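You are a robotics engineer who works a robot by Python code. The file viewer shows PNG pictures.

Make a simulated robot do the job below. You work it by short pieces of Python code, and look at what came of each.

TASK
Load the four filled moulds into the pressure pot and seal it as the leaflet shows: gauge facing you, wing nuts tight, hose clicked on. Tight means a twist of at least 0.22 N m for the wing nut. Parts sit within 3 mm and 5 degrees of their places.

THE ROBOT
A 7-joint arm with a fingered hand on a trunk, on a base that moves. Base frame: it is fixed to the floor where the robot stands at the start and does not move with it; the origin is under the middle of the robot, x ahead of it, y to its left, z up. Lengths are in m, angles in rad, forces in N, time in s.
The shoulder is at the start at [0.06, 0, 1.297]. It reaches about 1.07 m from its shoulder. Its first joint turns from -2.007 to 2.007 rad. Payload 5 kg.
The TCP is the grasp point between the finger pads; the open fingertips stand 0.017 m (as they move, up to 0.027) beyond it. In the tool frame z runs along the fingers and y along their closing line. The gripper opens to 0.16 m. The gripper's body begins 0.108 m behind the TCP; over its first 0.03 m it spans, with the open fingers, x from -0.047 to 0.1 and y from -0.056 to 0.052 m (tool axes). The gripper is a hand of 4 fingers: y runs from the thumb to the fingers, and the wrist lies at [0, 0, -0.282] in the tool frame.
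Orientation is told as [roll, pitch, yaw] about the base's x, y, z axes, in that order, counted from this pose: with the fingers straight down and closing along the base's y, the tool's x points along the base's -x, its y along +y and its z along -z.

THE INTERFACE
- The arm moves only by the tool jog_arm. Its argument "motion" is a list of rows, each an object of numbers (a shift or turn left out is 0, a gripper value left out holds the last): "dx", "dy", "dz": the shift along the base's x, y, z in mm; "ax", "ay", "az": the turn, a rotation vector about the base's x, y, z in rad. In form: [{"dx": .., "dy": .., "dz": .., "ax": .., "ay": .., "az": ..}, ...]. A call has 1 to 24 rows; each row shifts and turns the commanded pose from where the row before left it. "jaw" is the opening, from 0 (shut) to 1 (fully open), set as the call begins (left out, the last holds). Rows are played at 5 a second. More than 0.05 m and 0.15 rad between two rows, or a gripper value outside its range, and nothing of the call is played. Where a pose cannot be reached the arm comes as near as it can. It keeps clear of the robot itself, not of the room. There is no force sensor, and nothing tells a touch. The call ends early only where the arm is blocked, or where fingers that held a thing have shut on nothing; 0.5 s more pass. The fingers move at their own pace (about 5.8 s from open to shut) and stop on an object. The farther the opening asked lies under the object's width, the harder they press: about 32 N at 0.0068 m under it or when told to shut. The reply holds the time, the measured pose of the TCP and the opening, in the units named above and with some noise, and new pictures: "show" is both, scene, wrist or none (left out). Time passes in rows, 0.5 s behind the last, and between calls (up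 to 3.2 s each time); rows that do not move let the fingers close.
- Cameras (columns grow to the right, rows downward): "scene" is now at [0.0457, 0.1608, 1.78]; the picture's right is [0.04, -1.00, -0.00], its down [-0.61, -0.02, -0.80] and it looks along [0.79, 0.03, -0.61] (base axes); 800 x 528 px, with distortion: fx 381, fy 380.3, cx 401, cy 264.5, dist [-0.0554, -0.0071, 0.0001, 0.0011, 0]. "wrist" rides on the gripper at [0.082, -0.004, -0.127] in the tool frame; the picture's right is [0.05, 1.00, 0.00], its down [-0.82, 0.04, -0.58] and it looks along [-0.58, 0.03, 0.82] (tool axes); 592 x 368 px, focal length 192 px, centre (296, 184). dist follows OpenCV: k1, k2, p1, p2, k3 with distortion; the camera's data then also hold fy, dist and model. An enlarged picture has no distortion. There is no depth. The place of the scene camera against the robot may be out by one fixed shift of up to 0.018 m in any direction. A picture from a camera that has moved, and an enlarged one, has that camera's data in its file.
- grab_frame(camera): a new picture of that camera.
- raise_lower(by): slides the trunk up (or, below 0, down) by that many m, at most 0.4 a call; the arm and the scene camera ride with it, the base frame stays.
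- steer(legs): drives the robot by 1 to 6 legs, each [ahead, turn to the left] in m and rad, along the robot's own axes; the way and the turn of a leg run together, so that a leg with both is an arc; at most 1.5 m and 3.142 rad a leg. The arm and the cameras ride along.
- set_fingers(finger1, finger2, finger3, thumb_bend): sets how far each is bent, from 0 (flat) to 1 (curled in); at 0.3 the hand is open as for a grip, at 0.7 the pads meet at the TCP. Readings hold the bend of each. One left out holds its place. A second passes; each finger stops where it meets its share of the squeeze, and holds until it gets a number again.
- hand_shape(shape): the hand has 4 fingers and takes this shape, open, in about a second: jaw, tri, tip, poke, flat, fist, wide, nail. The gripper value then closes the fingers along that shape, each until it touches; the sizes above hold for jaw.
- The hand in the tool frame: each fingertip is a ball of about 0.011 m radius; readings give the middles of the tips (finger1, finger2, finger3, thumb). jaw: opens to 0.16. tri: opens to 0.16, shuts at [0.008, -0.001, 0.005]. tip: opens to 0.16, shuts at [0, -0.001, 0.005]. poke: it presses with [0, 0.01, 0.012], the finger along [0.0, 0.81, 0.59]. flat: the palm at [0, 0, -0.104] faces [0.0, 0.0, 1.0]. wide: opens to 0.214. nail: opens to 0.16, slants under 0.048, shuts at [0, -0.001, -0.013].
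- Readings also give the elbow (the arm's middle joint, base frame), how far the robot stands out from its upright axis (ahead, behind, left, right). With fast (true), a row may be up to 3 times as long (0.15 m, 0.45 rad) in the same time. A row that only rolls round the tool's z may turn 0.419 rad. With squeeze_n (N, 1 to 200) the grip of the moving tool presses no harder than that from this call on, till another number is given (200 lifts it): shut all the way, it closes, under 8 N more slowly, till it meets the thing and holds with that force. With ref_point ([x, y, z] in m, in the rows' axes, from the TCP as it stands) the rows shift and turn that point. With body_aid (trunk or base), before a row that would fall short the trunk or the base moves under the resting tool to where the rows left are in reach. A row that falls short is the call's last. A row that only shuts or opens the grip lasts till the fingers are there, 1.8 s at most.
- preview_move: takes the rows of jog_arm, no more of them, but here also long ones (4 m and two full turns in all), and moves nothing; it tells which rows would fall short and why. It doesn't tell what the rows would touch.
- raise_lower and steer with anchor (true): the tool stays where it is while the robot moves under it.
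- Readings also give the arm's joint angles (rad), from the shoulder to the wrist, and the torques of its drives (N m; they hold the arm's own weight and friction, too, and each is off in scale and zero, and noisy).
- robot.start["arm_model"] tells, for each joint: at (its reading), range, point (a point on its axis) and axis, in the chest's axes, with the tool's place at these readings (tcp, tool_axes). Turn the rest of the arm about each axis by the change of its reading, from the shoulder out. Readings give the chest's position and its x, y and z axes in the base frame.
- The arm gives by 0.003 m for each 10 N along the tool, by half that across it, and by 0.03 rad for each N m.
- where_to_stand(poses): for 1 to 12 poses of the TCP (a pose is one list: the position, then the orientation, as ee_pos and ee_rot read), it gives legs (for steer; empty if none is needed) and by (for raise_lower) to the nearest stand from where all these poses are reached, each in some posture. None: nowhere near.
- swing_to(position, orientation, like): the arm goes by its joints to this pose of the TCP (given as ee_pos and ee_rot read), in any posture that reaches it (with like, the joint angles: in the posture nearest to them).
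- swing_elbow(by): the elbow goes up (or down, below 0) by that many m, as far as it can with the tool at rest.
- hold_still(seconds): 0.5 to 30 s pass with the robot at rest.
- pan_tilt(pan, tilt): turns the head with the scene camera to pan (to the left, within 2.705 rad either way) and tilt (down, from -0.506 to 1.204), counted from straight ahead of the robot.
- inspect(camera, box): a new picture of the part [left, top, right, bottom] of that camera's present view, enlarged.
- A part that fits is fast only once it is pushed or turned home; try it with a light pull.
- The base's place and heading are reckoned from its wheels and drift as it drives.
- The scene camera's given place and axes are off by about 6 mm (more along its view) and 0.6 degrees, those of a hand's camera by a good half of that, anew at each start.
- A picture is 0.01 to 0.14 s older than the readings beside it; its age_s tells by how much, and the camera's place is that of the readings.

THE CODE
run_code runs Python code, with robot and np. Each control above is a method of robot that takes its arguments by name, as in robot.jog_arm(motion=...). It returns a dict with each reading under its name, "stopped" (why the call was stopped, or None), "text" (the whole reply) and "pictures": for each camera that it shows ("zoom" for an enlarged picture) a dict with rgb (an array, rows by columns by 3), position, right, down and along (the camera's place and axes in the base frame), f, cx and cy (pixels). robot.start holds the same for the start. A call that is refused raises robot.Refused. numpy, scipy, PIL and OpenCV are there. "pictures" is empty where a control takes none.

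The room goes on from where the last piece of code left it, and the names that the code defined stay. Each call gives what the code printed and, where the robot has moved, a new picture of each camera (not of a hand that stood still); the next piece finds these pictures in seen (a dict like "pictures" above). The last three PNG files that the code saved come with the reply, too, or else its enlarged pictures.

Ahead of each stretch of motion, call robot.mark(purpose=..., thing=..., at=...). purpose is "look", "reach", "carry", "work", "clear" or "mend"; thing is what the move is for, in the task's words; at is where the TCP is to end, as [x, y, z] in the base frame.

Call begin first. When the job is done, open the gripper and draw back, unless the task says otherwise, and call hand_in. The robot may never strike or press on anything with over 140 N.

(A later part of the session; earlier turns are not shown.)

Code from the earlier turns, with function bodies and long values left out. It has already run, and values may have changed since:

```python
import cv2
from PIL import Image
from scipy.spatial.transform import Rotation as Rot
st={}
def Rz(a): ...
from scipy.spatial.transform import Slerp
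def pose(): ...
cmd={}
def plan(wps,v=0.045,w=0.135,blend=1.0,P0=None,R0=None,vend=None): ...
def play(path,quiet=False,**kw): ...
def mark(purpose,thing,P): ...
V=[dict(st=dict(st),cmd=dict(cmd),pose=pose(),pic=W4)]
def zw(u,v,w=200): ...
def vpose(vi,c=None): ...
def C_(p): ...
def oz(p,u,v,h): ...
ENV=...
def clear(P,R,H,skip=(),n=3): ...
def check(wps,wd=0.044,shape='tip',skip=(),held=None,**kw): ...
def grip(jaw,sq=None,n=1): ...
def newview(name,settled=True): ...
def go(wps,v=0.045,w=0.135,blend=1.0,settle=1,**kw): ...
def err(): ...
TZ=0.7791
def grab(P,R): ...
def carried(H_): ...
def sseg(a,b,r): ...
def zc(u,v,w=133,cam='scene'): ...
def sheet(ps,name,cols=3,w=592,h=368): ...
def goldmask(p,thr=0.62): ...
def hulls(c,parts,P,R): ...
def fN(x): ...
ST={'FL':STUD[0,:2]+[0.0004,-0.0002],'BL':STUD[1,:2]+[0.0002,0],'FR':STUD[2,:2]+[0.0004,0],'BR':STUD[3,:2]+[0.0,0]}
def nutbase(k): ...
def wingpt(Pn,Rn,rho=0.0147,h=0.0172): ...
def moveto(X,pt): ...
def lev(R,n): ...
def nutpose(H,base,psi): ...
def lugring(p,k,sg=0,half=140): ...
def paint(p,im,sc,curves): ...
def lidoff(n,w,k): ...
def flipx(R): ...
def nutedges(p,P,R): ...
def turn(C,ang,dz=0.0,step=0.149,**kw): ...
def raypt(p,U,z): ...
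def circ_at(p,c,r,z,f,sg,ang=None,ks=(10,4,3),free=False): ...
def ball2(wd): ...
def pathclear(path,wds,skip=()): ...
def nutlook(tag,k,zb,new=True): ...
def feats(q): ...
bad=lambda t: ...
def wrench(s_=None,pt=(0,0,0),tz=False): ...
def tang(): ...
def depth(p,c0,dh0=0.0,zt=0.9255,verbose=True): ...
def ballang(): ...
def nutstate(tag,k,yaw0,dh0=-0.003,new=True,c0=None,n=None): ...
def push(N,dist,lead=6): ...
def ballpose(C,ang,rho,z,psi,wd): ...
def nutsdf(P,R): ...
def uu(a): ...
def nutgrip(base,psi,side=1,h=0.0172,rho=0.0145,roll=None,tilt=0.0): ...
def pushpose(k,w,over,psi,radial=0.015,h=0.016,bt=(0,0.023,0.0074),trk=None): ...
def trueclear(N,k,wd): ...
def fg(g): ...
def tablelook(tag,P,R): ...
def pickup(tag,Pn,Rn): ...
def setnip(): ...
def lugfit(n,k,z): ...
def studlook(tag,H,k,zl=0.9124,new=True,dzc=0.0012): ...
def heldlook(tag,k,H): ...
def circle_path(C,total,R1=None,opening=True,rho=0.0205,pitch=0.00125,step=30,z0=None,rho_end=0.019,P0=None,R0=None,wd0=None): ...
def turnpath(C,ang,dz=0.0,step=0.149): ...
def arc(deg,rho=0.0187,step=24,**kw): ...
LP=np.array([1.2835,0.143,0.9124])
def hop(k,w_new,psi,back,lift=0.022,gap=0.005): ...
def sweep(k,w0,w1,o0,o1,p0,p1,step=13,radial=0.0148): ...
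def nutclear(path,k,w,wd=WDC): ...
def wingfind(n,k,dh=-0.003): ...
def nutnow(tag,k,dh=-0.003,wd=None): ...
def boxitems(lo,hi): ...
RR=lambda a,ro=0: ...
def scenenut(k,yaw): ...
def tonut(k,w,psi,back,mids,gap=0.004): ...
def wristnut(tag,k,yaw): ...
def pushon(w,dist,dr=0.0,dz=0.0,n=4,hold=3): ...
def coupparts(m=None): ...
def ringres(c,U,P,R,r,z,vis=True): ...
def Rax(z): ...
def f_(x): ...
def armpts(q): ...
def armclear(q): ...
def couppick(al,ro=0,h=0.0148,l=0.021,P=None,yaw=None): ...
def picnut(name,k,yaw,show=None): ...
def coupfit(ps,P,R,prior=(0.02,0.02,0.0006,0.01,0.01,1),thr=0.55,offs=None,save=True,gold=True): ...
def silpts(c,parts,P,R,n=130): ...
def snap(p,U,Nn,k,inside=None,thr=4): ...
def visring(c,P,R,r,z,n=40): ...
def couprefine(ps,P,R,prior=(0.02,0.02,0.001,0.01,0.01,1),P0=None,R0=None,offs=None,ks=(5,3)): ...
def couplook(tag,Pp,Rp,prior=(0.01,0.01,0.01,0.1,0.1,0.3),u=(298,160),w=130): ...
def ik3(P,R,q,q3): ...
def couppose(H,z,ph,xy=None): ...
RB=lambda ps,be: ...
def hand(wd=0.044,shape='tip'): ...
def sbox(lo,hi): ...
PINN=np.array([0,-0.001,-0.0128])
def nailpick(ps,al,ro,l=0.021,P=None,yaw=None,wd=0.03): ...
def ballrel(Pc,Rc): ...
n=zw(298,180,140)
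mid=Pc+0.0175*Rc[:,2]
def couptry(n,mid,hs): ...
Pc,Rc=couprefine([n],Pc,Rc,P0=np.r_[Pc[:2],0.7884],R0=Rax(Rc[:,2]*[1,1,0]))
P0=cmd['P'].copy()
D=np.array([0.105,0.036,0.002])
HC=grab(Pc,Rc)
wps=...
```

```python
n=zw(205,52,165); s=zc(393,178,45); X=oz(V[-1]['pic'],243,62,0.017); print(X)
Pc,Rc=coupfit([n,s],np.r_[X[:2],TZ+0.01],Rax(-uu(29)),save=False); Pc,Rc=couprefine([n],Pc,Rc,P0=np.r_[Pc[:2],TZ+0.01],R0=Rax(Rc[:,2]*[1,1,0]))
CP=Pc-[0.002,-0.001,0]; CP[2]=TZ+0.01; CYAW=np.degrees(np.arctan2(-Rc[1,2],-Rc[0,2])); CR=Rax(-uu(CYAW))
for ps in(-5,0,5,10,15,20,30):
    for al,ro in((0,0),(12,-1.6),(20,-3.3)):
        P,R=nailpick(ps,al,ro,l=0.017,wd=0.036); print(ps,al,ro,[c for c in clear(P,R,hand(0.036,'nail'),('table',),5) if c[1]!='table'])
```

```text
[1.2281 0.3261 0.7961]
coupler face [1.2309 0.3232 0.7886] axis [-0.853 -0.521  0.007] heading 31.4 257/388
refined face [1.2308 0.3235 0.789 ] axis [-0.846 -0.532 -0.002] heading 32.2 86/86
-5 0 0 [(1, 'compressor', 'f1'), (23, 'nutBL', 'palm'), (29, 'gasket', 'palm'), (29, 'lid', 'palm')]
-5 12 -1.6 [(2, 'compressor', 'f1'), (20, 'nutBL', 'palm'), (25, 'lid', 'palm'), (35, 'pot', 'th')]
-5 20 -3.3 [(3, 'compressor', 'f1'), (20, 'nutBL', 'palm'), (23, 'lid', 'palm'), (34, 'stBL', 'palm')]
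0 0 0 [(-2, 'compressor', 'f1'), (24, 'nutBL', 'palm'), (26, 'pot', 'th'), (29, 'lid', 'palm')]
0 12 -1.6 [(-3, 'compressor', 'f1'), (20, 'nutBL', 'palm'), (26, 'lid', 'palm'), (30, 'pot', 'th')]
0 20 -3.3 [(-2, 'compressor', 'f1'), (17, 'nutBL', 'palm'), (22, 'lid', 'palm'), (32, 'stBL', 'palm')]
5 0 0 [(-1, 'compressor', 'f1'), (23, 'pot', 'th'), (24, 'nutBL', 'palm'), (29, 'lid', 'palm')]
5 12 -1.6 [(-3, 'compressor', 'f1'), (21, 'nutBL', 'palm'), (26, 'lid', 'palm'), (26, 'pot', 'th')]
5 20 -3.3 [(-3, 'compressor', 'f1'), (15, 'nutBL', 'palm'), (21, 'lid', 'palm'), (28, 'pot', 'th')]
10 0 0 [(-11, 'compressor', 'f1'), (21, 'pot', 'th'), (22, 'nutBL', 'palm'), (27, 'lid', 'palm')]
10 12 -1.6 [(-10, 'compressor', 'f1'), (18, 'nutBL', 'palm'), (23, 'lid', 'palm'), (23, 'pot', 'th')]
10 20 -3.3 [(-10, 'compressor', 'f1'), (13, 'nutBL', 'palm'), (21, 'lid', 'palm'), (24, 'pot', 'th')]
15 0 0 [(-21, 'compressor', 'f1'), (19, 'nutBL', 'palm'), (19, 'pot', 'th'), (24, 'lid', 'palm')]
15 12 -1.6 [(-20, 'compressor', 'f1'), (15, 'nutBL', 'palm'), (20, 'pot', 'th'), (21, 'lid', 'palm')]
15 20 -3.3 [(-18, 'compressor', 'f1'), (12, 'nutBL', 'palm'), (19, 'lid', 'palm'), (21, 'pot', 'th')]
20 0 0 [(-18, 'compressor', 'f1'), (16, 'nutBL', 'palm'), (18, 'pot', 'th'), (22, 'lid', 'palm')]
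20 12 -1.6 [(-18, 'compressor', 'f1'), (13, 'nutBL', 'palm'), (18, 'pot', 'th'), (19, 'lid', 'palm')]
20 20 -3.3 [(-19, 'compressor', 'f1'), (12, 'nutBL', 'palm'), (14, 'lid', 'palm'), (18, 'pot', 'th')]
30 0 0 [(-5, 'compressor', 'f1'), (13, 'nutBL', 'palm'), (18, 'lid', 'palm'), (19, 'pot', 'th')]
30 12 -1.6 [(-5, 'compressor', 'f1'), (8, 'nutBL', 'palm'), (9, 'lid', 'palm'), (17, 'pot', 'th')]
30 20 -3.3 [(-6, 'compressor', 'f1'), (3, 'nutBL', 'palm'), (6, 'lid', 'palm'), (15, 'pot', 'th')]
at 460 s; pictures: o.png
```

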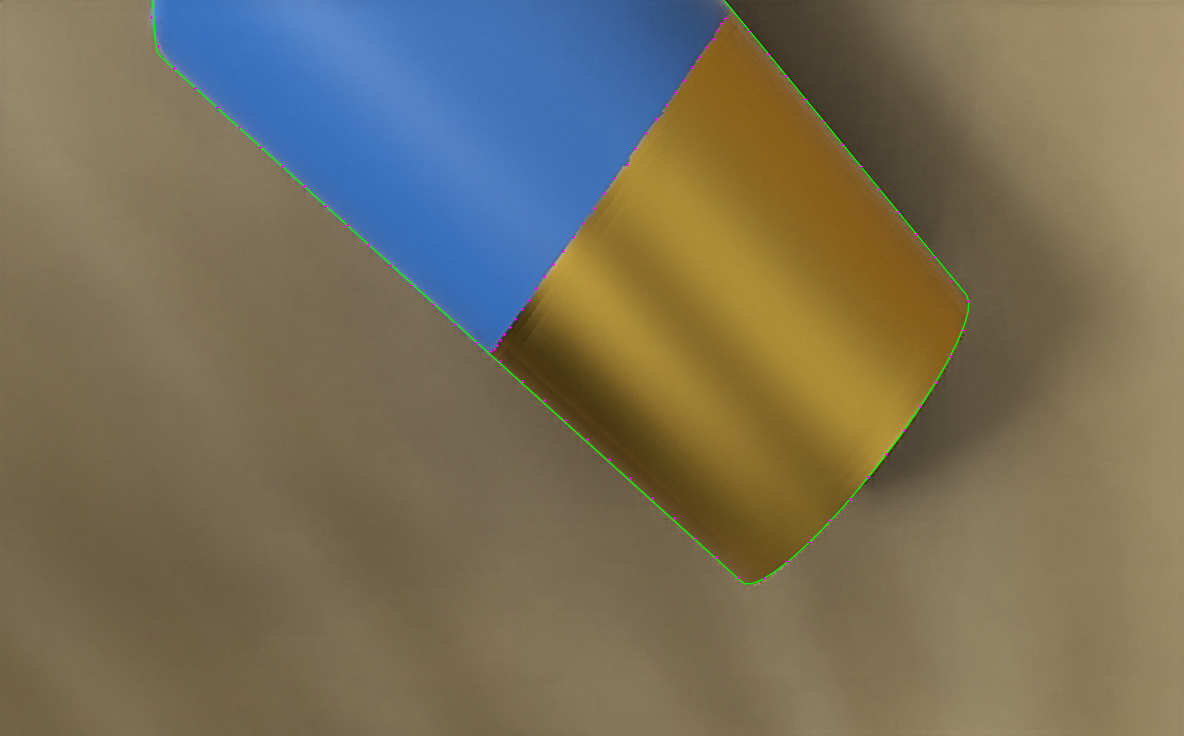

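```python
Pg,Rg=nailpick(-10,12,-1.6,l=0.014,wd=0.046); Pg=Pg+[0.0,0.001,0.001]; P0=cmd['P'].copy()
wps=[(P0+[-0.012,-0.003,0.027],None,0.02),(Pg+[0.004,0,0.027],Rg,0.03),(Pg+[0,0,0.018],Rg,0.01)]
ENV['coupler']=sseg(CP-0.006*uu(CYAW),CP-0.026*uu(CYAW),0.0115)
check(wps,0.04,'nail'); print(clear(Pg,Rg,hand(0.047,'nail'),(),5),clear(Pg+[0.003,-0.011,0],Rg,hand(0.03,'nail'),('coupler',),5))
mark('mend','hose',Pg); go(wps,settle=0,jaw=0.047/0.16,squeeze_n=20)
newview('169'); n=zw(298,170,140); Pc,Rc=coupfit([n],Pc,Rc,save=False); Pc,Rc=couprefine([n],Pc,Rc,P0=np.r_[Pc[:2],TZ+0.01],R0=CR); ballrel(Pc,Rc)
```

```text
8 rows; clearance [(5, 'table', 'f1', 0), (8, 'coupler', 'th', 7), (19, 'compressor', 'f1', 7), (23, 'nutBL', 'palm', 6), (24, 'pot', 'th', 2), (26, 'stBL', 'th', 5)]
   q end [-0.07  0.72  0.1   1.73 -0.64  0.89  0.34  0.  ] min [-0.07  0.71  0.07  1.68 -0.84  0.89  0.33  0.  ] max [ 0.01  0.78  0.1   1.73 -0.64  0.94  0.38  0.  ]
8 rows: every row is in reach
[(-3, 'table', 'f1'), (3, 'coupler', 'th'), (14, 'compressor', 'f1'), (23, 'nutBL', 'palm'), (28, 'lid', 'palm')] [(-3, 'table', 'f1'), (12, 'nutBL', 'palm'), (17, 'lid', 'palm'), (20, 'compressor', 'f1'), (27, 'stBL', 'palm')]
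t 462.0 stop None | cmd [1.2198 0.3189 0.7986] fk-cmd [ 2.2 -0.9  0.8] ee-cmd [ 2.  -0.7  0.5] rot err [ 0.005 -0.007  0.001] w 0.0487
   q [0.009, 0.726, 0.195, 1.737, -0.742, 0.911, 0.41] tau [-1.23, -23.22, -0.8, -10.03, -0.32, -0.03, 0.04] chest z 1.0863 elbow [1.222 0.046 1.35 ]
cam-derived minus cmd [ 2.4 -1.  -0.3] [ 0.0044 -0.0047  0.0027] readings minus cmd [ 2.1 -0.8  0.7] [ 0.0049 -0.0065  0.0007]
coupler face [1.2334 0.3222 0.7865] axis [-0.844 -0.537 -0.015] heading 32.5 147/200
refined face [1.231  0.3223 0.7887] axis [-0.846 -0.533 -0.006] heading 32.2 105/121
['f2 l -11.5 dist 36.3 off 21.2', 'th l 36.4 dist 33.4 off 24.2'] F [ 0.2  0.3 -1.4]
at 462 s; pictures: scene, wrist, o.png
```

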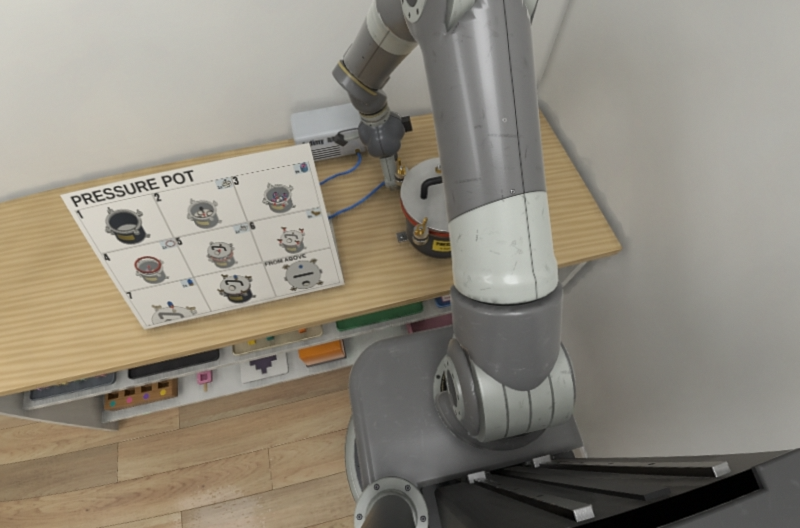

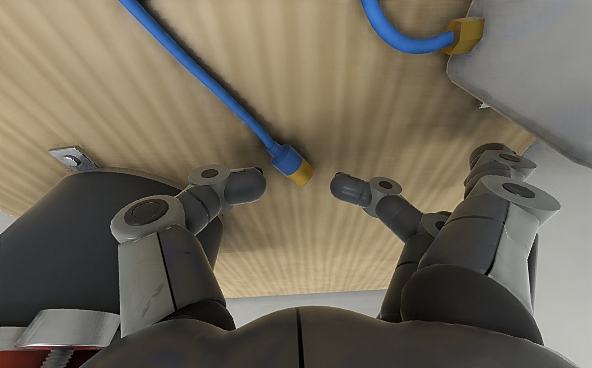

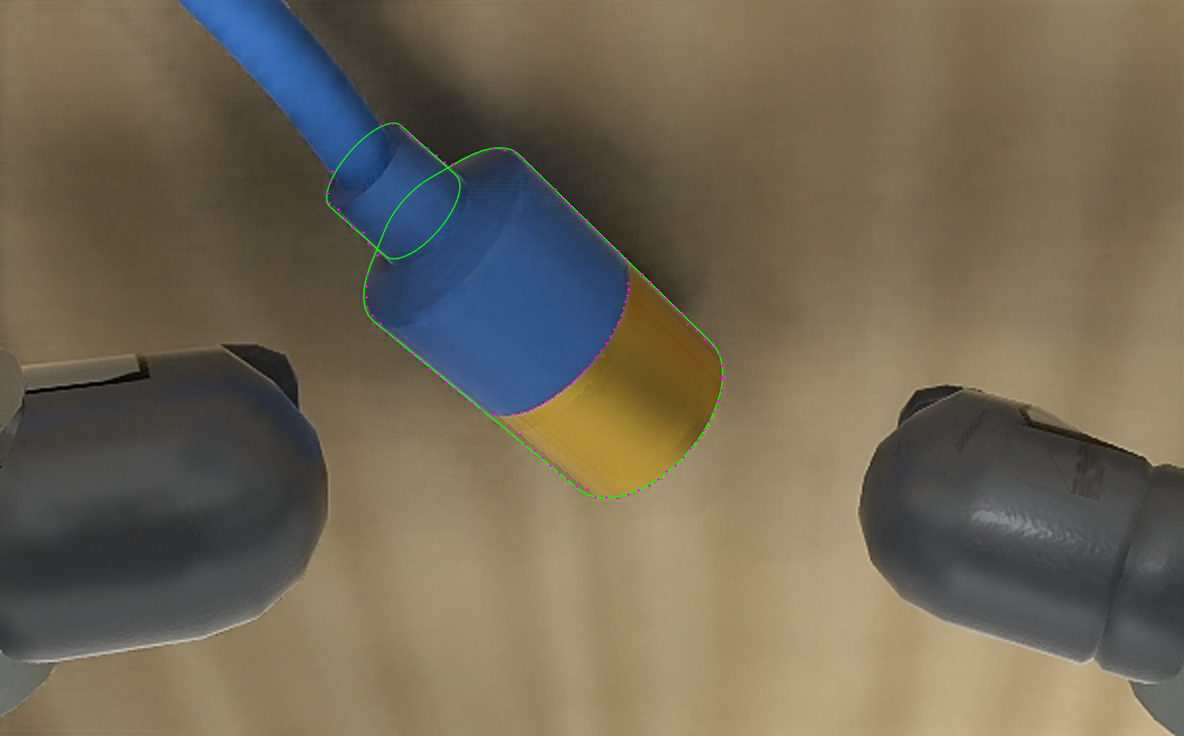

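```python
Pt=moveto(Pc+0.018*Rc[:,2]+[0,-0.001,0.0032],PINN); print(Pt)
go([(Pt,None,0.007)],settle=0,blend=0.5); print(wrench()[0].round(1))
Pu=Pt+[-0.001,-0.009,0.0]
play(plan([(Pu,None,0.003)],blend=0.3)+[(Pu,cmd['R'])]*6,jaw=0,squeeze_n=5)
newview('170'); n=zw(298,180,140)
Pv,Rv=vpose(len(V)-1); mid=Pv+Rv@PINN; mid[2]=0.7887
Pc,Rc=couptry(n,mid,range(-12,31,6)); Pc,Rc=coupfit([n],Pc,Rc,save=False); Pc,Rc=couprefine([n],Pc,Rc,prior=(0.02,0.02,0.002,0.1,0.1,1),P0=np.r_[Pc[:2],0.7887],R0=Rax(Rc[:,2]*[1,1,0]),ks=(7,5,3)); ballrel(Pc,Rc); print(st['fingertips'])
```

```text
[1.2166 0.3135 0.779 ]
t 463.1 stop None | cmd [1.2166 0.3135 0.779 ] fk-cmd [ 0.5 -0.3  1. ] ee-cmd [ 0.6 -0.5  1.3] rot err [ 0.002 -0.007  0.001] w 0.0447
   q [-0.007, 0.754, 0.185, 1.749, -0.745, 0.869, 0.45] tau [-2.0, -21.88, 0.35, -8.64, -0.02, -0.2, 0.12] chest z 1.0864 elbow [1.221 0.05  1.343]
[-1.3  0.5 -4.3]
t 465.6 stop None | cmd [1.2156 0.3045 0.779 ] fk-cmd [-0.   2.5  2.7] ee-cmd [-0.2  2.5  3.2] rot err [ 0.016 -0.002 -0.001] w 0.0195
   q [-0.009, 0.733, 0.183, 1.785, -0.742, 0.836, 0.476] tau [-2.52, -21.11, -1.3, -6.79, -0.24, 0.57, 0.09] chest z 1.0863 elbow [1.221 0.046 1.346]
cam-derived minus cmd [0.8 2.  3.3] [ 0.0156 -0.0025  0.0029] readings minus cmd [-0.1  2.5  2.9] [ 0.0161 -0.0021 -0.0005]
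coupler face [1.2391 0.3109 0.7882] axis [-0.97  -0.242 -0.006] heading 14.0 142/200
refined face [1.2373 0.3109 0.7898] axis [-0.973 -0.231 -0.016] heading 13.3 78/86
['f2 l 16.2 dist 20.1 off 4.3', 'th l 34.3 dist 20.4 off 7.3'] F [ 0.8 -2.2 -3.6]
[[0.0299, 0.1179, -0.009], [-0.0004, 0.0196, -0.012], [-0.0299, 0.1002, 0.001], [0.0003, -0.023, -0.0152]]
at 466 s; pictures: scene, wrist, o.png
```

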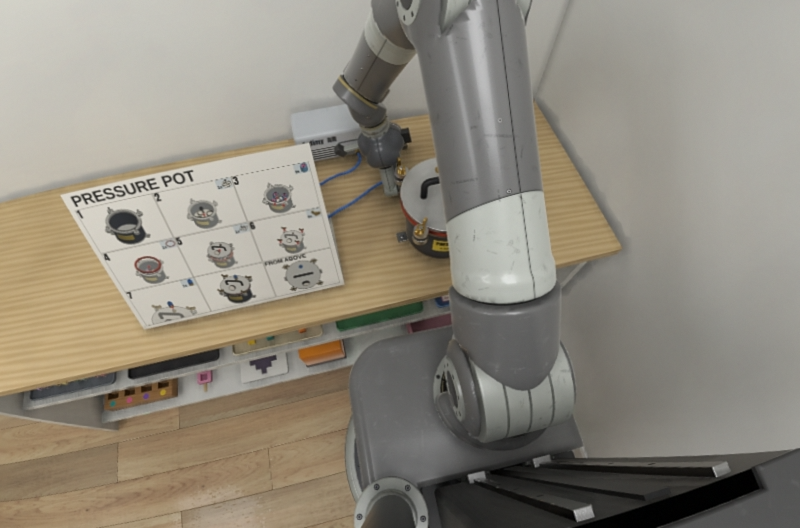

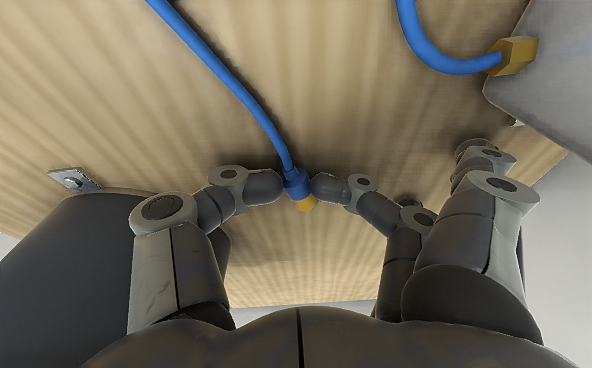

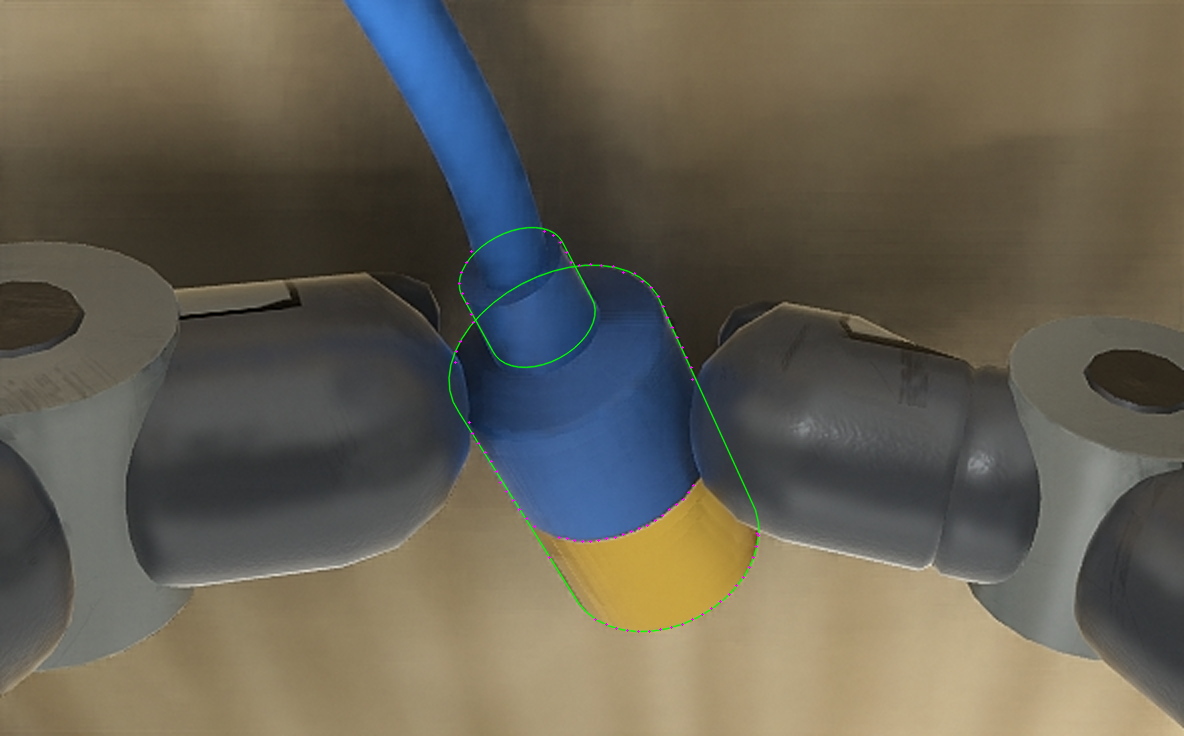

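```python
HC=grab(Pc,Rc); P0=cmd['P'].copy(); ENV.pop('coupler',None); D=np.array([0.09,0.036,0.003])
wps=[(P0+[0.002,0.003,0.006],None,0.005),(P0+[0.028,0.017,0.007],None,0.012),(P0+D+[-0.012,-0.004,0.004],None,0.015),(P0+D,None,0.01)]
check(wps,0.02,'naild',skip=('table',))
def gosafe(wps,**kw):
    try: go(wps,**kw); return True
    except RuntimeError: cmd['P'],cmd['R']=pose(); return False
mark('mend','hose',wps[-1][0]); gosafe(wps,settle=0)
Pc,Rc,HC,n=couplook('171',HC,None,u=(298,180),w=140); ballrel(Pc,Rc)
```

```text
11 rows; clearance [(-21, 'table', 'f1', 0), (9, 'nutBL', 'palm', 0), (14, 'lid', 'palm', 0), (16, 'compressor', 'f1', 0), (24, 'stBL', 'palm', 0), (29, 'pot', 'th', 6)]
   q end [ 0.14  0.79  0.18  1.65 -0.74  0.89  0.26  0.  ] min [-0.01  0.74  0.18  1.65 -0.74  0.85  0.26  0.  ] max [ 0.14  0.79  0.18  1.78 -0.73  0.89  0.45  0.  ]
11 rows: every row is in reach
t 468.1 stop None | cmd [1.3056 0.3405 0.782 ] fk-cmd [1.4 2.7 4. ] ee-cmd [0.1 3.4 2.6] rot err [0.021 0.    0.009] w 0.016
   q [0.138, 0.78, 0.169, 1.669, -0.726, 0.857, 0.265] tau [0.14, -21.25, -2.54, -8.15, -0.6, 0.56, 0.28] chest z 1.0864 elbow [1.262 0.057 1.332]
cam-derived minus cmd [1.2 2.6 3.3] [0.02   0.0005 0.0112] readings minus cmd [0.7 3.  3.3] [0.0213 0.0002 0.0087]
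coupler face [1.332  0.3465 0.7893] axis [-0.983 -0.186 -0.01 ] heading 10.7 153/200
refined face [1.3294 0.3463 0.7915] axis [-0.984 -0.175 -0.012] heading 10.1 77/86
[[0.03, 0.1115, -0.0046], [-0.0004, 0.018, -0.0114], [-0.0305, 0.1003, 0.0025], [0.0, -0.0222, -0.0139]] 0.016 mid in tool [-0.0054  0.0006 -0.005 ] axis [ 0.922 -0.335 -0.196] F [ 2.9 -2.1 -5.1]
['f2 l 19.0 dist 19.2 off 5.2', 'th l 33.3 dist 20.6 off 7.6'] F [ 2.9 -2.1 -5.1]
at 468 s; pictures: scene, wrist, o.png
```

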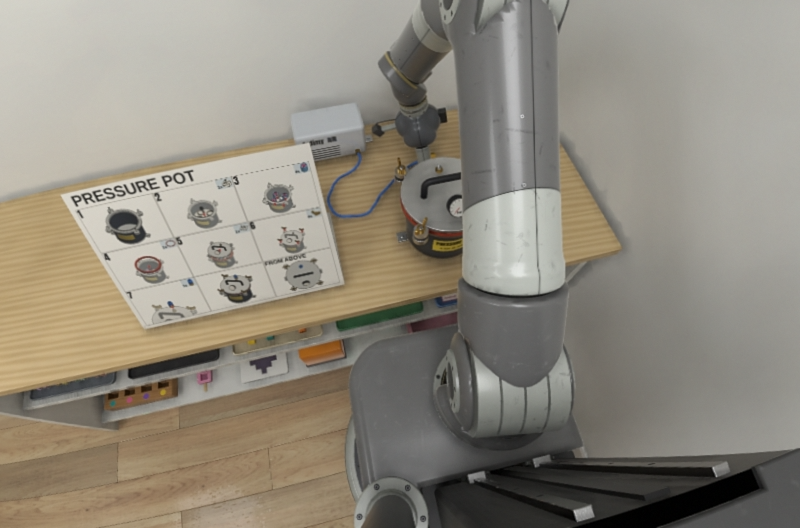

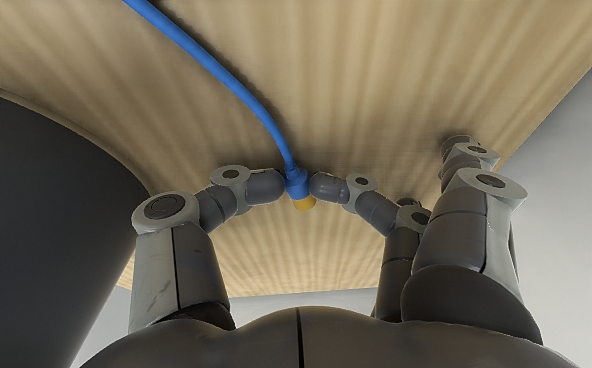

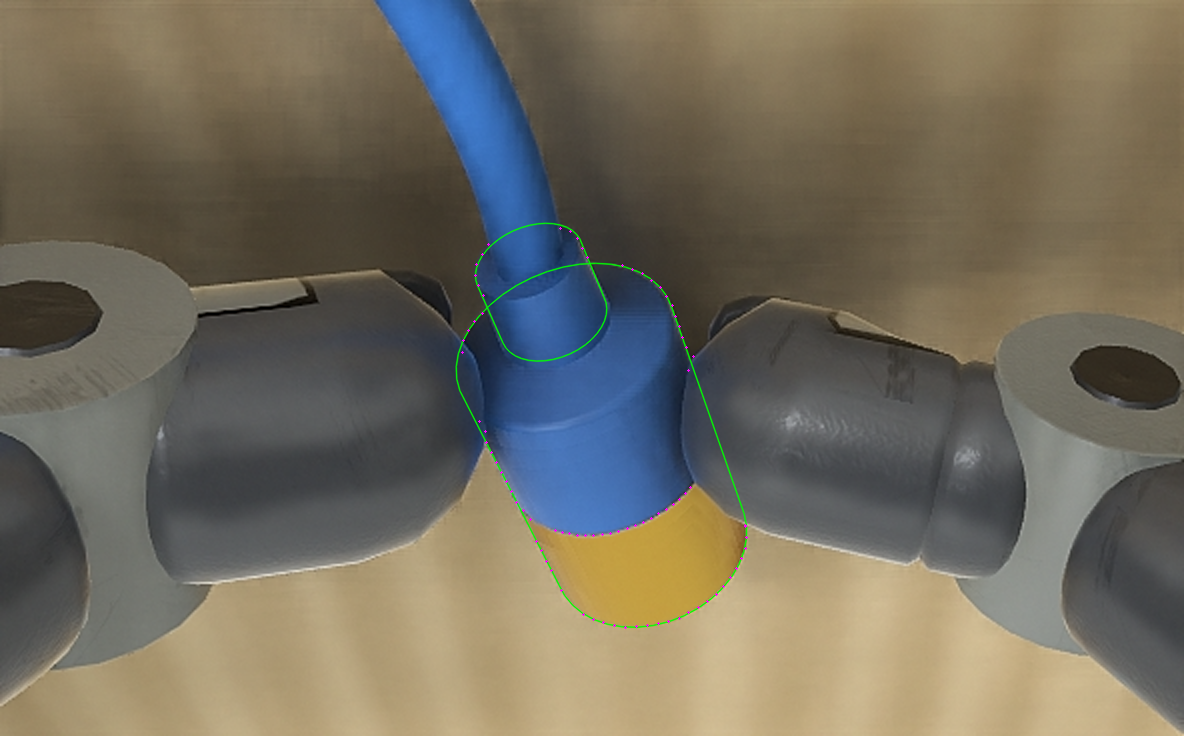

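```python
C=cmd['P']+cmd['R']@PINN; P0=cmd['P'].copy(); R0=cmd['R'].copy(); a=np.radians(27)
P1=C+Rz(a)@(P0-C)+[0.008,0.006,0]; R1=Rz(a)@R0
wps=[(P0+[0,0,0.005],None,0.006),(P1+[0,0,0.004],R1),(P1+[0,0,-0.001],None,0.005)]
check(wps,0.03,'nail',skip=('table',)); print(clear(P1,Rz(np.radians(22))@R1,hand(0.034,'nail'),('table',),5))
mark('mend','hose',P1); go(wps,settle=3,blend=0.5,jaw=0.034/0.16)
newview('172'); n=zw(298,180,140); print(st['fingertips'])
Pp,Rp=carried(HC); mid=Pp+0.0175*Rp[:,2]; mid[2]=0.7887
Pc,Rc=couptry(n,mid,range(22,56,6)); Pc,Rc=coupfit([n],Pc,Rc,save=False); Pc,Rc=couprefine([n],Pc,Rc,P0=np.r_[Pc[:2],0.7887],R0=Rax(Rc[:,2]*[1,1,0]),ks=(7,5,3)); ballrel(Pc,Rc)
```

```text
8 rows; clearance [(-2, 'table', 'f1', 7), (32, 'pot', 'th', 0), (38, 'lid', 'palm', 6), (39, 'gasket', 'palm', 7), (39, 'wallB', 'f3', 5), (49, 'rackin', 'th', 0)]
   q end [ 0.18  0.76  0.19  1.73 -0.74  0.73 -0.13  0.  ] min [ 0.13  0.76  0.17  1.65 -0.74  0.73 -0.13  0.  ] max [ 0.18  0.79  0.19  1.73 -0.72  0.89  0.25  0.  ]
8 rows: every row is in reach
[(-1, 'table', 'f1'), (25, 'lid', 'palm'), (26, 'compressor', 'f1'), (27, 'gasket', 'palm'), (27, 'pot', 'palm')]
t 470.2 stop None | cmd [1.3128 0.3477 0.781 ] fk-cmd [ 0.1  0.3 -0.4] ee-cmd [-0.5  1.4 -0.5] rot err [ 0.005  0.001 -0.004] w 0.034
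   q [0.22, 0.77, 0.244, 1.726, -0.805, 0.745, -0.086] tau [-1.98, -23.85, -0.08, -10.47, -0.49, -0.08, 0.07] chest z 1.0863 elbow [1.286 0.046 1.34 ]
cam-derived minus cmd [ 0.5  1.3 -0.3] [ 0.0019  0.0014 -0.0015] readings minus cmd [-0.2  0.8 -0.4] [ 0.0047  0.0006 -0.0037]
[[0.0295, 0.1243, -0.0144], [0.0, 0.0278, -0.0113], [-0.0304, 0.124, -0.0146], [-0.0004, -0.0304, -0.0138]]
coupler face [1.325  0.3573 0.7871] axis [-0.709 -0.705 -0.012] heading 44.9 153/200
refined face [1.3229 0.3566 0.7887] axis [-0.708 -0.706 -0.007] heading 44.9 101/112
['f2 l 1.8 dist 27.0 off 3.0', 'th l 29.3 dist 25.0 off 5.5'] F [ 0.6  0.2 -0.8]
at 470 s; pictures: scene, wrist, o.png
```

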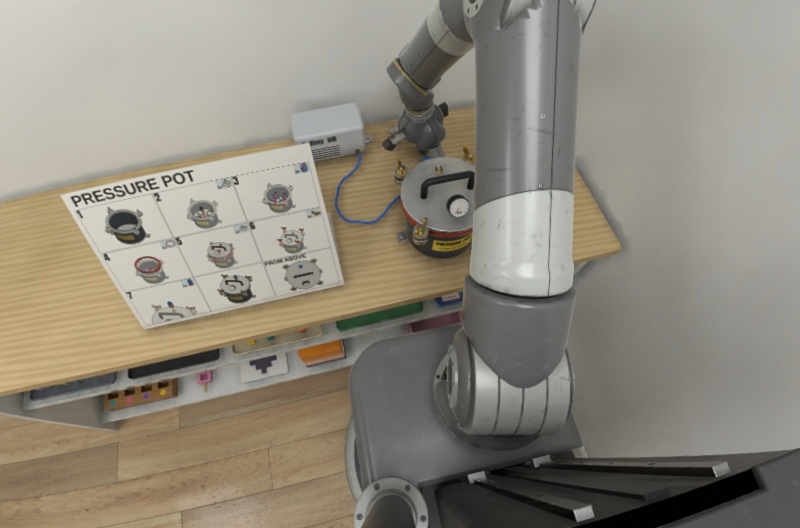

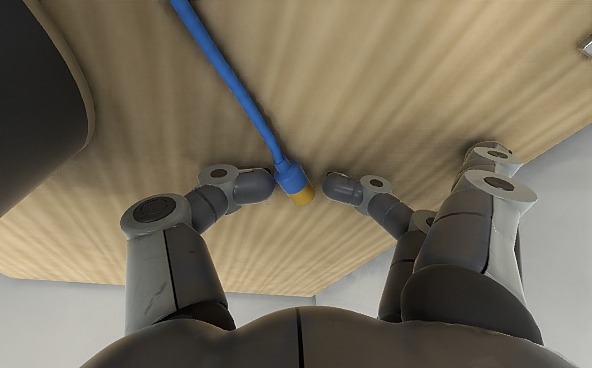

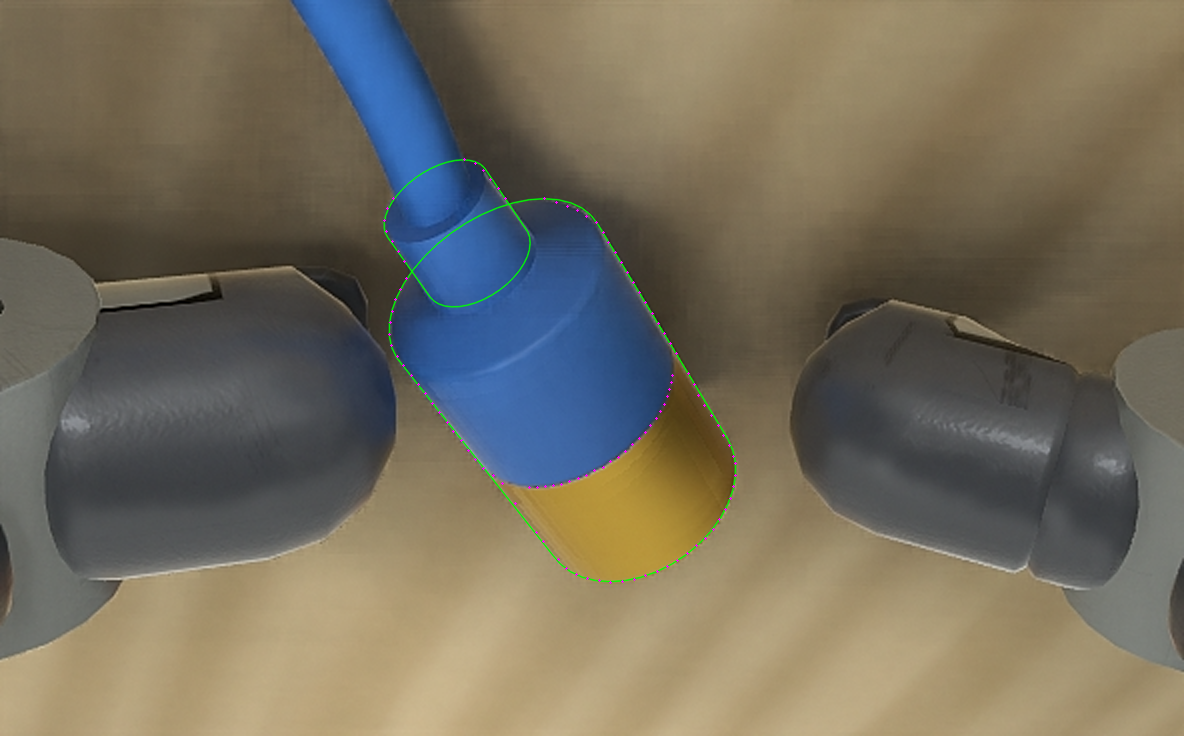

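```python
CP=Pc-[0.001,-0.001,0]; CP[2]=TZ+0.01; CYAW=44.9; CR=Rax(-uu(CYAW))
for al,ro in((8,-1),(12,-1.6),(15,-2.3)):
    P,R=nailpick(CYAW,al,ro,l=0.021,wd=0.034); print(al,[c for c in clear(P,R,hand(0.034,'nail'),('table',),6) if c[1]!='table'])
def hosepts(p,h=0.0035,n=14):
    im=p['rgb'].astype(float); m=((im[...,2]-im[...,0])/(im.max(2)+10)>0.4); U=np.argwhere(m)[:,::-1]; return np.array([oz(p,u,v,h) for u,v in U[np.linspace(0,len(U)-1,400).astype(int)]])
s=zc(375,190,130); X=np.vstack([hosepts(s),hosepts(V[-1]['pic'])]); X=X[(X[:,0]>1.0)&(X[:,0]<1.35)]
d=np.linalg.norm(X[:,:2]-ST['BL'],axis=1); print(d.min(),X[d.argmin()])
im=np.full((600,600,3),255,np.uint8); px=lambda x:(int((x[0]-0.95)*1100),int(590-x[1]*1100))
for x in X: cv2.circle(im,px(x),1,(0,0,255),-1)
cv2.circle(im,px(LP),99,(0,0,0),1)
for k in ST: cv2.circle(im,px(ST[k]),16,(0,0,0),1)
cv2.rectangle(im,px((0.998,0.412)),px((1.164,0.5)),(0,0,0),1); sheet([im,s],'a.png',2,700,600)
```

```text
8 [(24, 'pot', 'cam'), (25, 'gasket', 'cam'), (25, 'lid', 'cam'), (26, 'compressor', 'f1'), (34, 'nutBL', 'cam')]
12 [(20, 'pot', 'cam'), (21, 'gasket', 'cam'), (21, 'lid', 'palm'), (26, 'compressor', 'f1'), (31, 'nutBL', 'cam')]
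15 [(15, 'lid', 'palm'), (16, 'gasket', 'palm'), (17, 'pot', 'cam'), (26, 'compressor', 'f1'), (26, 'stBL', 'cam')]
0.025606326087386933 [1.2044 0.2421 0.7826]
at 470 s; pictures: a.png
```

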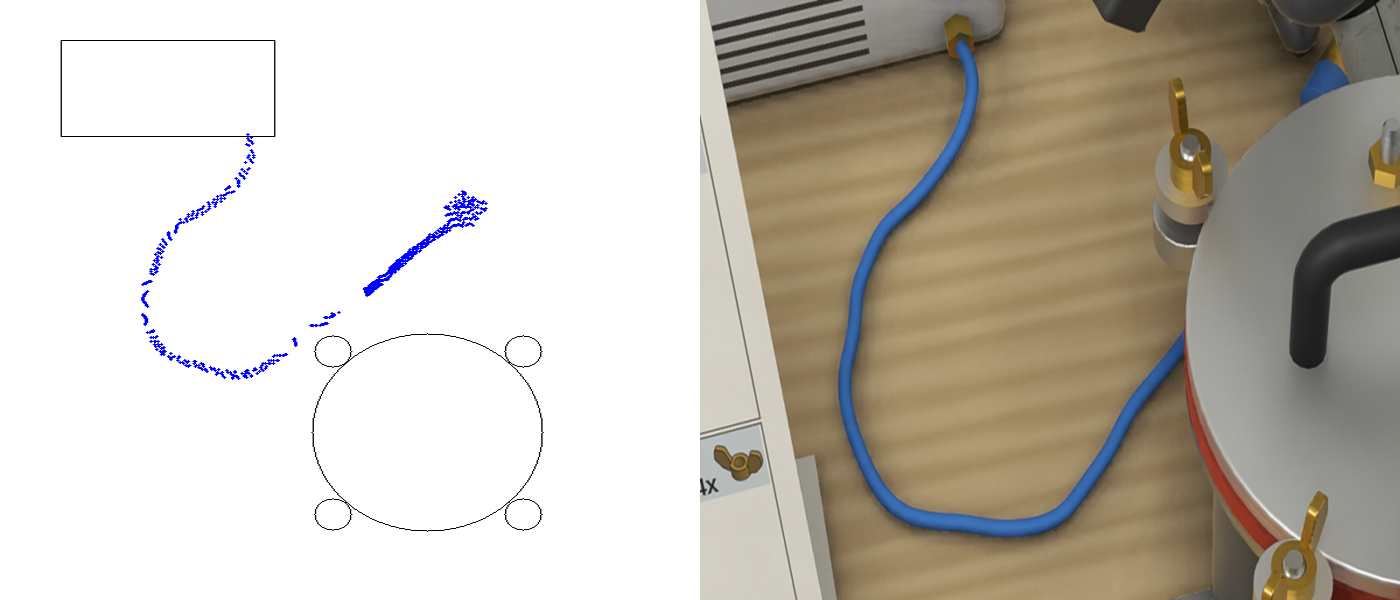

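```python
_,Rg=nailpick(45,12,-1.6); Pt=Pc+0.021*Rc[:,2]+[0,0,0.0036]-err()-Rg@PINN; print(Pt)
mark('mend','hose',Pt); go([((cmd['P']+Pt)/2+[0,0,0.002],Slerp([0,1],Rot.from_matrix([cmd['R'],Rg]))(0.5).as_matrix()),(Pt,Rg)],settle=0,blend=0.6)
newview('173'); n=zw(298,180,140); Pc,Rc=coupfit([n],Pc,Rc,save=False); Pc,Rc=couprefine([n],Pc,Rc,P0=np.r_[Pc[:2],0.7887],R0=Rax(Rc[:,2]*[1,1,0])); ballrel(Pc,Rc)
```

```text
[1.3089 0.3436 0.78  ]
t 471.5 stop None | cmd [1.3089 0.3436 0.78  ] fk-cmd [-0.6  0.6  0.4] ee-cmd [-0.1  0.1  0.3] rot err [ 0.001 -0.004  0.   ] w 0.0345
   q [0.347, 0.747, 0.365, 1.817, -0.899, 0.623, -0.454] tau [-1.46, -22.78, 1.46, -9.08, -0.3, -0.32, 0.21] chest z 1.0875 elbow [1.312 0.03  1.347]
cam-derived minus cmd [-0.4  0.5 -0. ] [ 0.0012 -0.0061  0.0014] readings minus cmd [-0.3  0.4  0.4] [ 0.0012 -0.0037  0.0003]
coupler face [1.3243 0.3588 0.7869] axis [-0.697 -0.717 -0.013] heading 45.8 158/200
refined face [1.3232 0.3571 0.7883] axis [-0.704 -0.71  -0.011] heading 45.3 104/117
['f2 l 21.9 dist 29.0 off 3.2', 'th l 22.2 dist 30.0 off 5.7'] F [ 0.   0.3 -1.6]
at 472 s; pictures: scene, wrist, o.png
```

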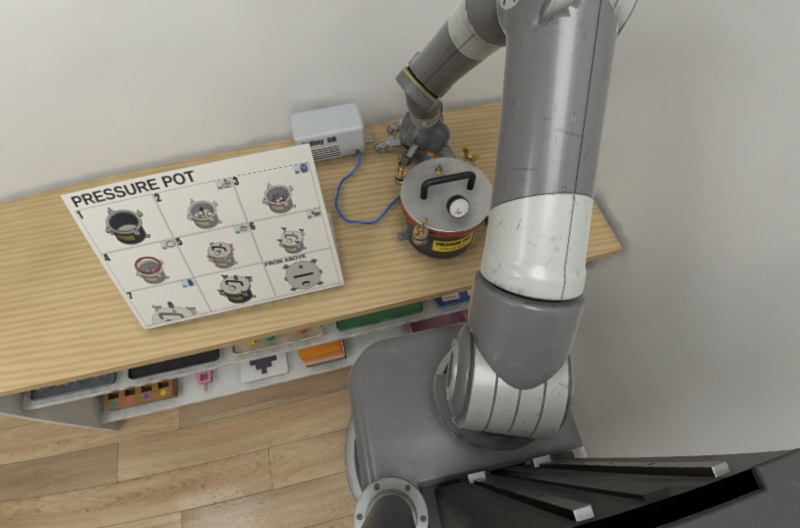

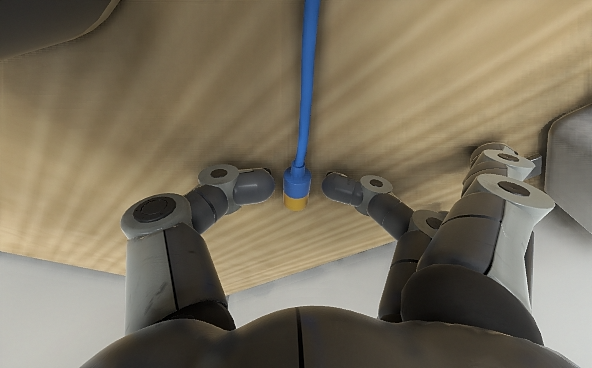

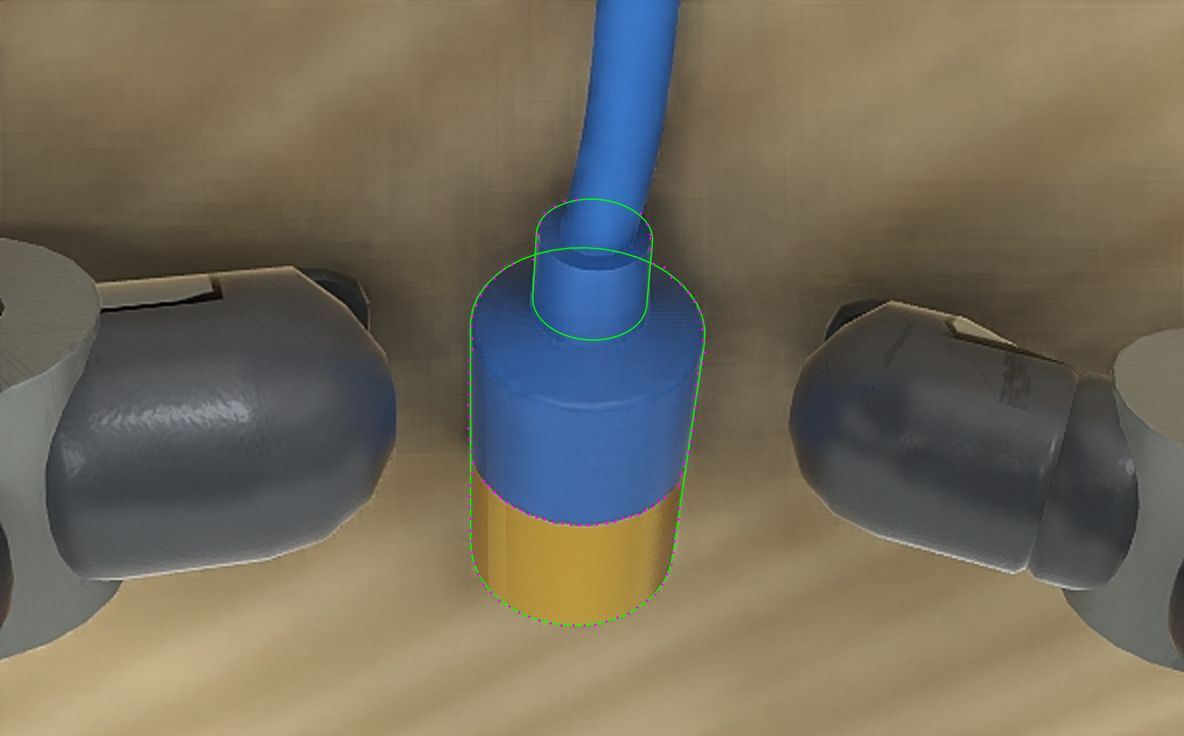

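```python
import inspect as _i
print(pose()); print(cmd)
```

```text
(array([1.3086, 0.344 , 0.7804]), array([[-0.6947, -0.7072,  0.1313],
       [-0.6875,  0.7066,  0.1676],
       [-0.2113,  0.0261, -0.9771]]))
{'P': array([1.3089, 0.3436, 0.78  ]), 'R': array([[-0.6958, -0.7068,  0.1277],
       [-0.6875,  0.7068,  0.1663],
       [-0.2078,  0.0279, -0.9778]])}
at 472 s; pictures: none, as the robot has not moved
```

```python
Pc,Rc,HC,n=couplook('pre',Pc,Rc,None,u=(298,180),w=140); ballrel(Pc,Rc)
print(Pc,Rc[:,2])
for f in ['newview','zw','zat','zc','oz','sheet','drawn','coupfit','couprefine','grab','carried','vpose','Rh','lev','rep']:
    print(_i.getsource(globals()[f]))
```

```text
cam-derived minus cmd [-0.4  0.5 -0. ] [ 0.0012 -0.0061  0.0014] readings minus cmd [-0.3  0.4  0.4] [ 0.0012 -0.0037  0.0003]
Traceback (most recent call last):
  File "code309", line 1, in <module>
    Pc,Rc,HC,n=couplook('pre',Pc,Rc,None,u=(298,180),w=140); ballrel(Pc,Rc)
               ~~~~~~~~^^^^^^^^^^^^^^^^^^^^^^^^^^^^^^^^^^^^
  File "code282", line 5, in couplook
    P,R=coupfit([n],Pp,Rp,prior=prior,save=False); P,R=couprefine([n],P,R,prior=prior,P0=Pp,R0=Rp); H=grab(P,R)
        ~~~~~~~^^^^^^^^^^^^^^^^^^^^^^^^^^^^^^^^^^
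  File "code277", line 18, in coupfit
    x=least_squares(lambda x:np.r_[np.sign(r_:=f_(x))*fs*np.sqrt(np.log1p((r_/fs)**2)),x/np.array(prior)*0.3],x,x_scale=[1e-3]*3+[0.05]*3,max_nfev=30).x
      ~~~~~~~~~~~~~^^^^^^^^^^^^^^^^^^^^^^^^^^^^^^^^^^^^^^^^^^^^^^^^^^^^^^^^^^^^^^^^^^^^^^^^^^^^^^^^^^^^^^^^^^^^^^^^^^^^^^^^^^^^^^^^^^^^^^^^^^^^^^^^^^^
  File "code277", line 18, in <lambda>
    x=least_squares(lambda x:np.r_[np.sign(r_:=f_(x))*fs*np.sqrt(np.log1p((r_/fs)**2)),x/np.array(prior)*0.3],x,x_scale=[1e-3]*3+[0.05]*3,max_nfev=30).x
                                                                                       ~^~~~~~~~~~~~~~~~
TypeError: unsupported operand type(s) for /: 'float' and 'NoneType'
at 472 s; pictures: 1219_zoom.png
```

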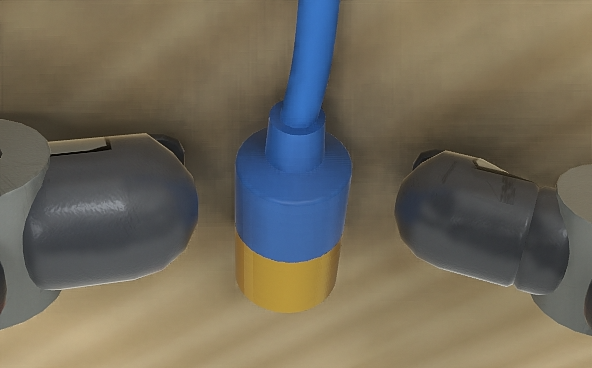

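```python
Pc,Rc,HC,n=couplook('pre',Pc,Rc,u=(298,180),w=140); ballrel(Pc,Rc)
print(Pc,Rc[:,2])
```

```text
cam-derived minus cmd [-0.4  0.5 -0. ] [ 0.0012 -0.0061  0.0014] readings minus cmd [-0.3  0.4  0.4] [ 0.0012 -0.0037  0.0003]
coupler face [1.3251 0.3595 0.7862] axis [-0.7   -0.714 -0.019] heading 45.6 163/200
refined face [1.3235 0.3574 0.7882] axis [-0.704 -0.71  -0.021] heading 45.2 104/112
[[0.0303, 0.1249, -0.0152], [0.0, 0.0278, -0.0113], [-0.0304, 0.124, -0.0146], [-0.0004, -0.0304, -0.0138]] 0.0345 mid in tool [-0.0026 -0.001  -0.0072] axis [ 0.982 -0.004 -0.191] F [ 0.   0.3 -1.6]
['f2 l 22.3 dist 29.0 off 3.5', 'th l 22.6 dist 30.0 off 6.1'] F [ 0.   0.3 -1.6]
[1.3235 0.3574 0.7882] [-0.7041 -0.7098 -0.0215]
at 472 s; pictures: o.png
```

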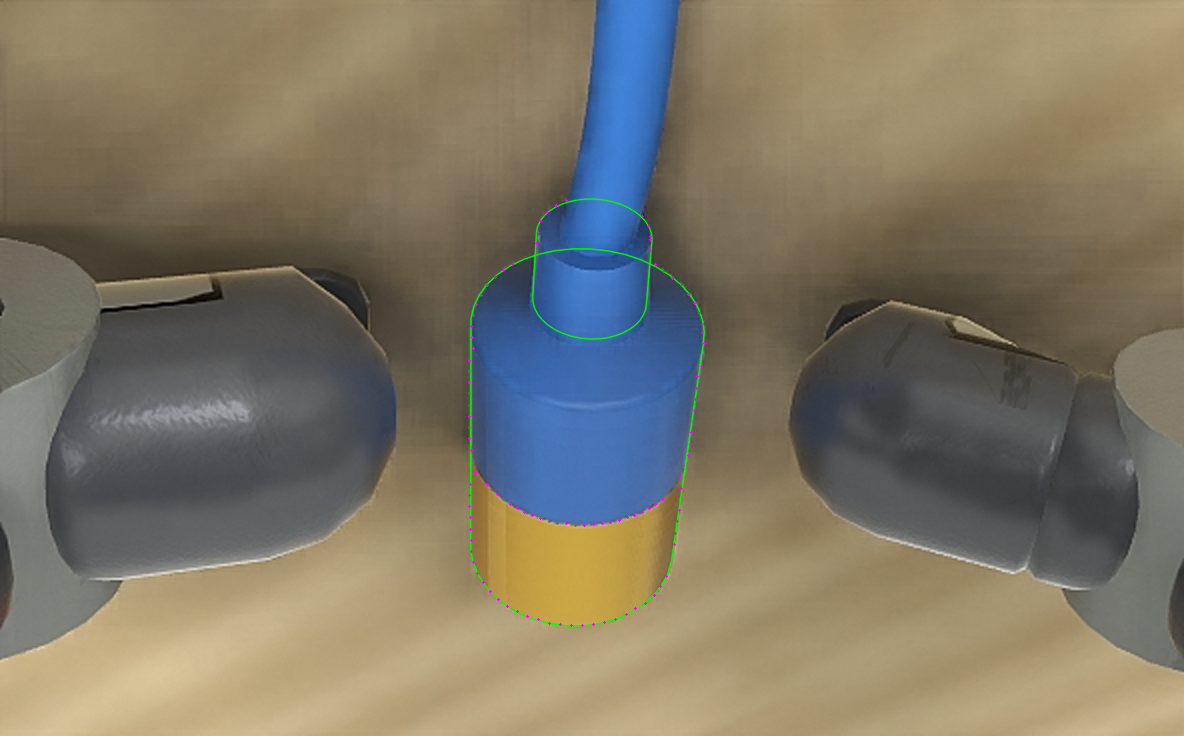

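```python
P0_=cmd['P'].copy(); R0_=cmd['R'].copy()
mark('reach','hose coupler',P0_-[0,0,0.0007])
play([(P0_-[0,0,0.0007],R0_)]*5,jaw=0,squeeze_n=5,quiet=True)
print(st['clock'],st['gripper_width'],st['fingertips'],wrench()[0].round(1))
if st['gripper_width']>0.0215:
    play([(P0_-[0,0,0.0007],R0_)]*2,quiet=True); print(st['clock'],st['gripper_width'],st['fingertips'],wrench()[0].round(1))
if 0.012<st['gripper_width']<0.0215:
    mark('carry','hose coupler',P0_+[0,0,0.024])
    play([(P0_+[0,0,z],R0_) for z in (0.003,0.01,0.018,0.024)])
Pc,Rc,HC,n=couplook('lift1',HC,None,u=(298,180),w=140); ballrel(Pc,Rc)
```

```text
473.7 0.0144 [[0.0297, 0.1194, -0.01], [0.0, 0.016, -0.0118], [-0.0302, 0.1033, 0.0006], [-0.0007, -0.0229, -0.0144]] [ 1.6 -1.4 -2.9]
t 475.0 stop None | cmd [1.3089 0.3436 0.804 ] fk-cmd [-0.   0.2 -0.7] ee-cmd [ 0.3  1.6 -0.2] rot err [ 0.001 -0.003 -0.005] w 0.0146
   q [0.368, 0.707, 0.391, 1.819, -0.873, 0.668, -0.499] tau [-1.86, -21.76, 1.8, -10.64, -0.37, -0.19, 0.07] chest z 1.0874 elbow [1.315 0.021 1.358]
cam-derived minus cmd [ 0.7  0.8 -0.6] [ 0.0006 -0.0036 -0.0037] readings minus cmd [ 0.2  0.9 -0.5] [ 0.0008 -0.0033 -0.0053]
coupler face [1.3254 0.3574 0.8114] axis [-0.704 -0.708 -0.051] heading 45.2 153/200
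refined face [1.325  0.3563 0.8123] axis [-0.714 -0.697 -0.064] heading 44.3 90/103
[[0.0298, 0.106, -0.0014], [0.0, 0.0161, -0.0109], [-0.0299, 0.1067, -0.0022], [-0.0007, -0.0229, -0.0144]] 0.0146 mid in tool [-0.0022 -0.0023 -0.0074] axis [ 0.989  0.006 -0.148] F [ 0.   0.2 -1.3]
['f2 l 21.8 dist 18.7 off 3.1', 'th l 21.4 dist 21.6 off 6.7'] F [ 0.   0.2 -1.3]
at 475 s; pictures: scene, wrist, o.png
```

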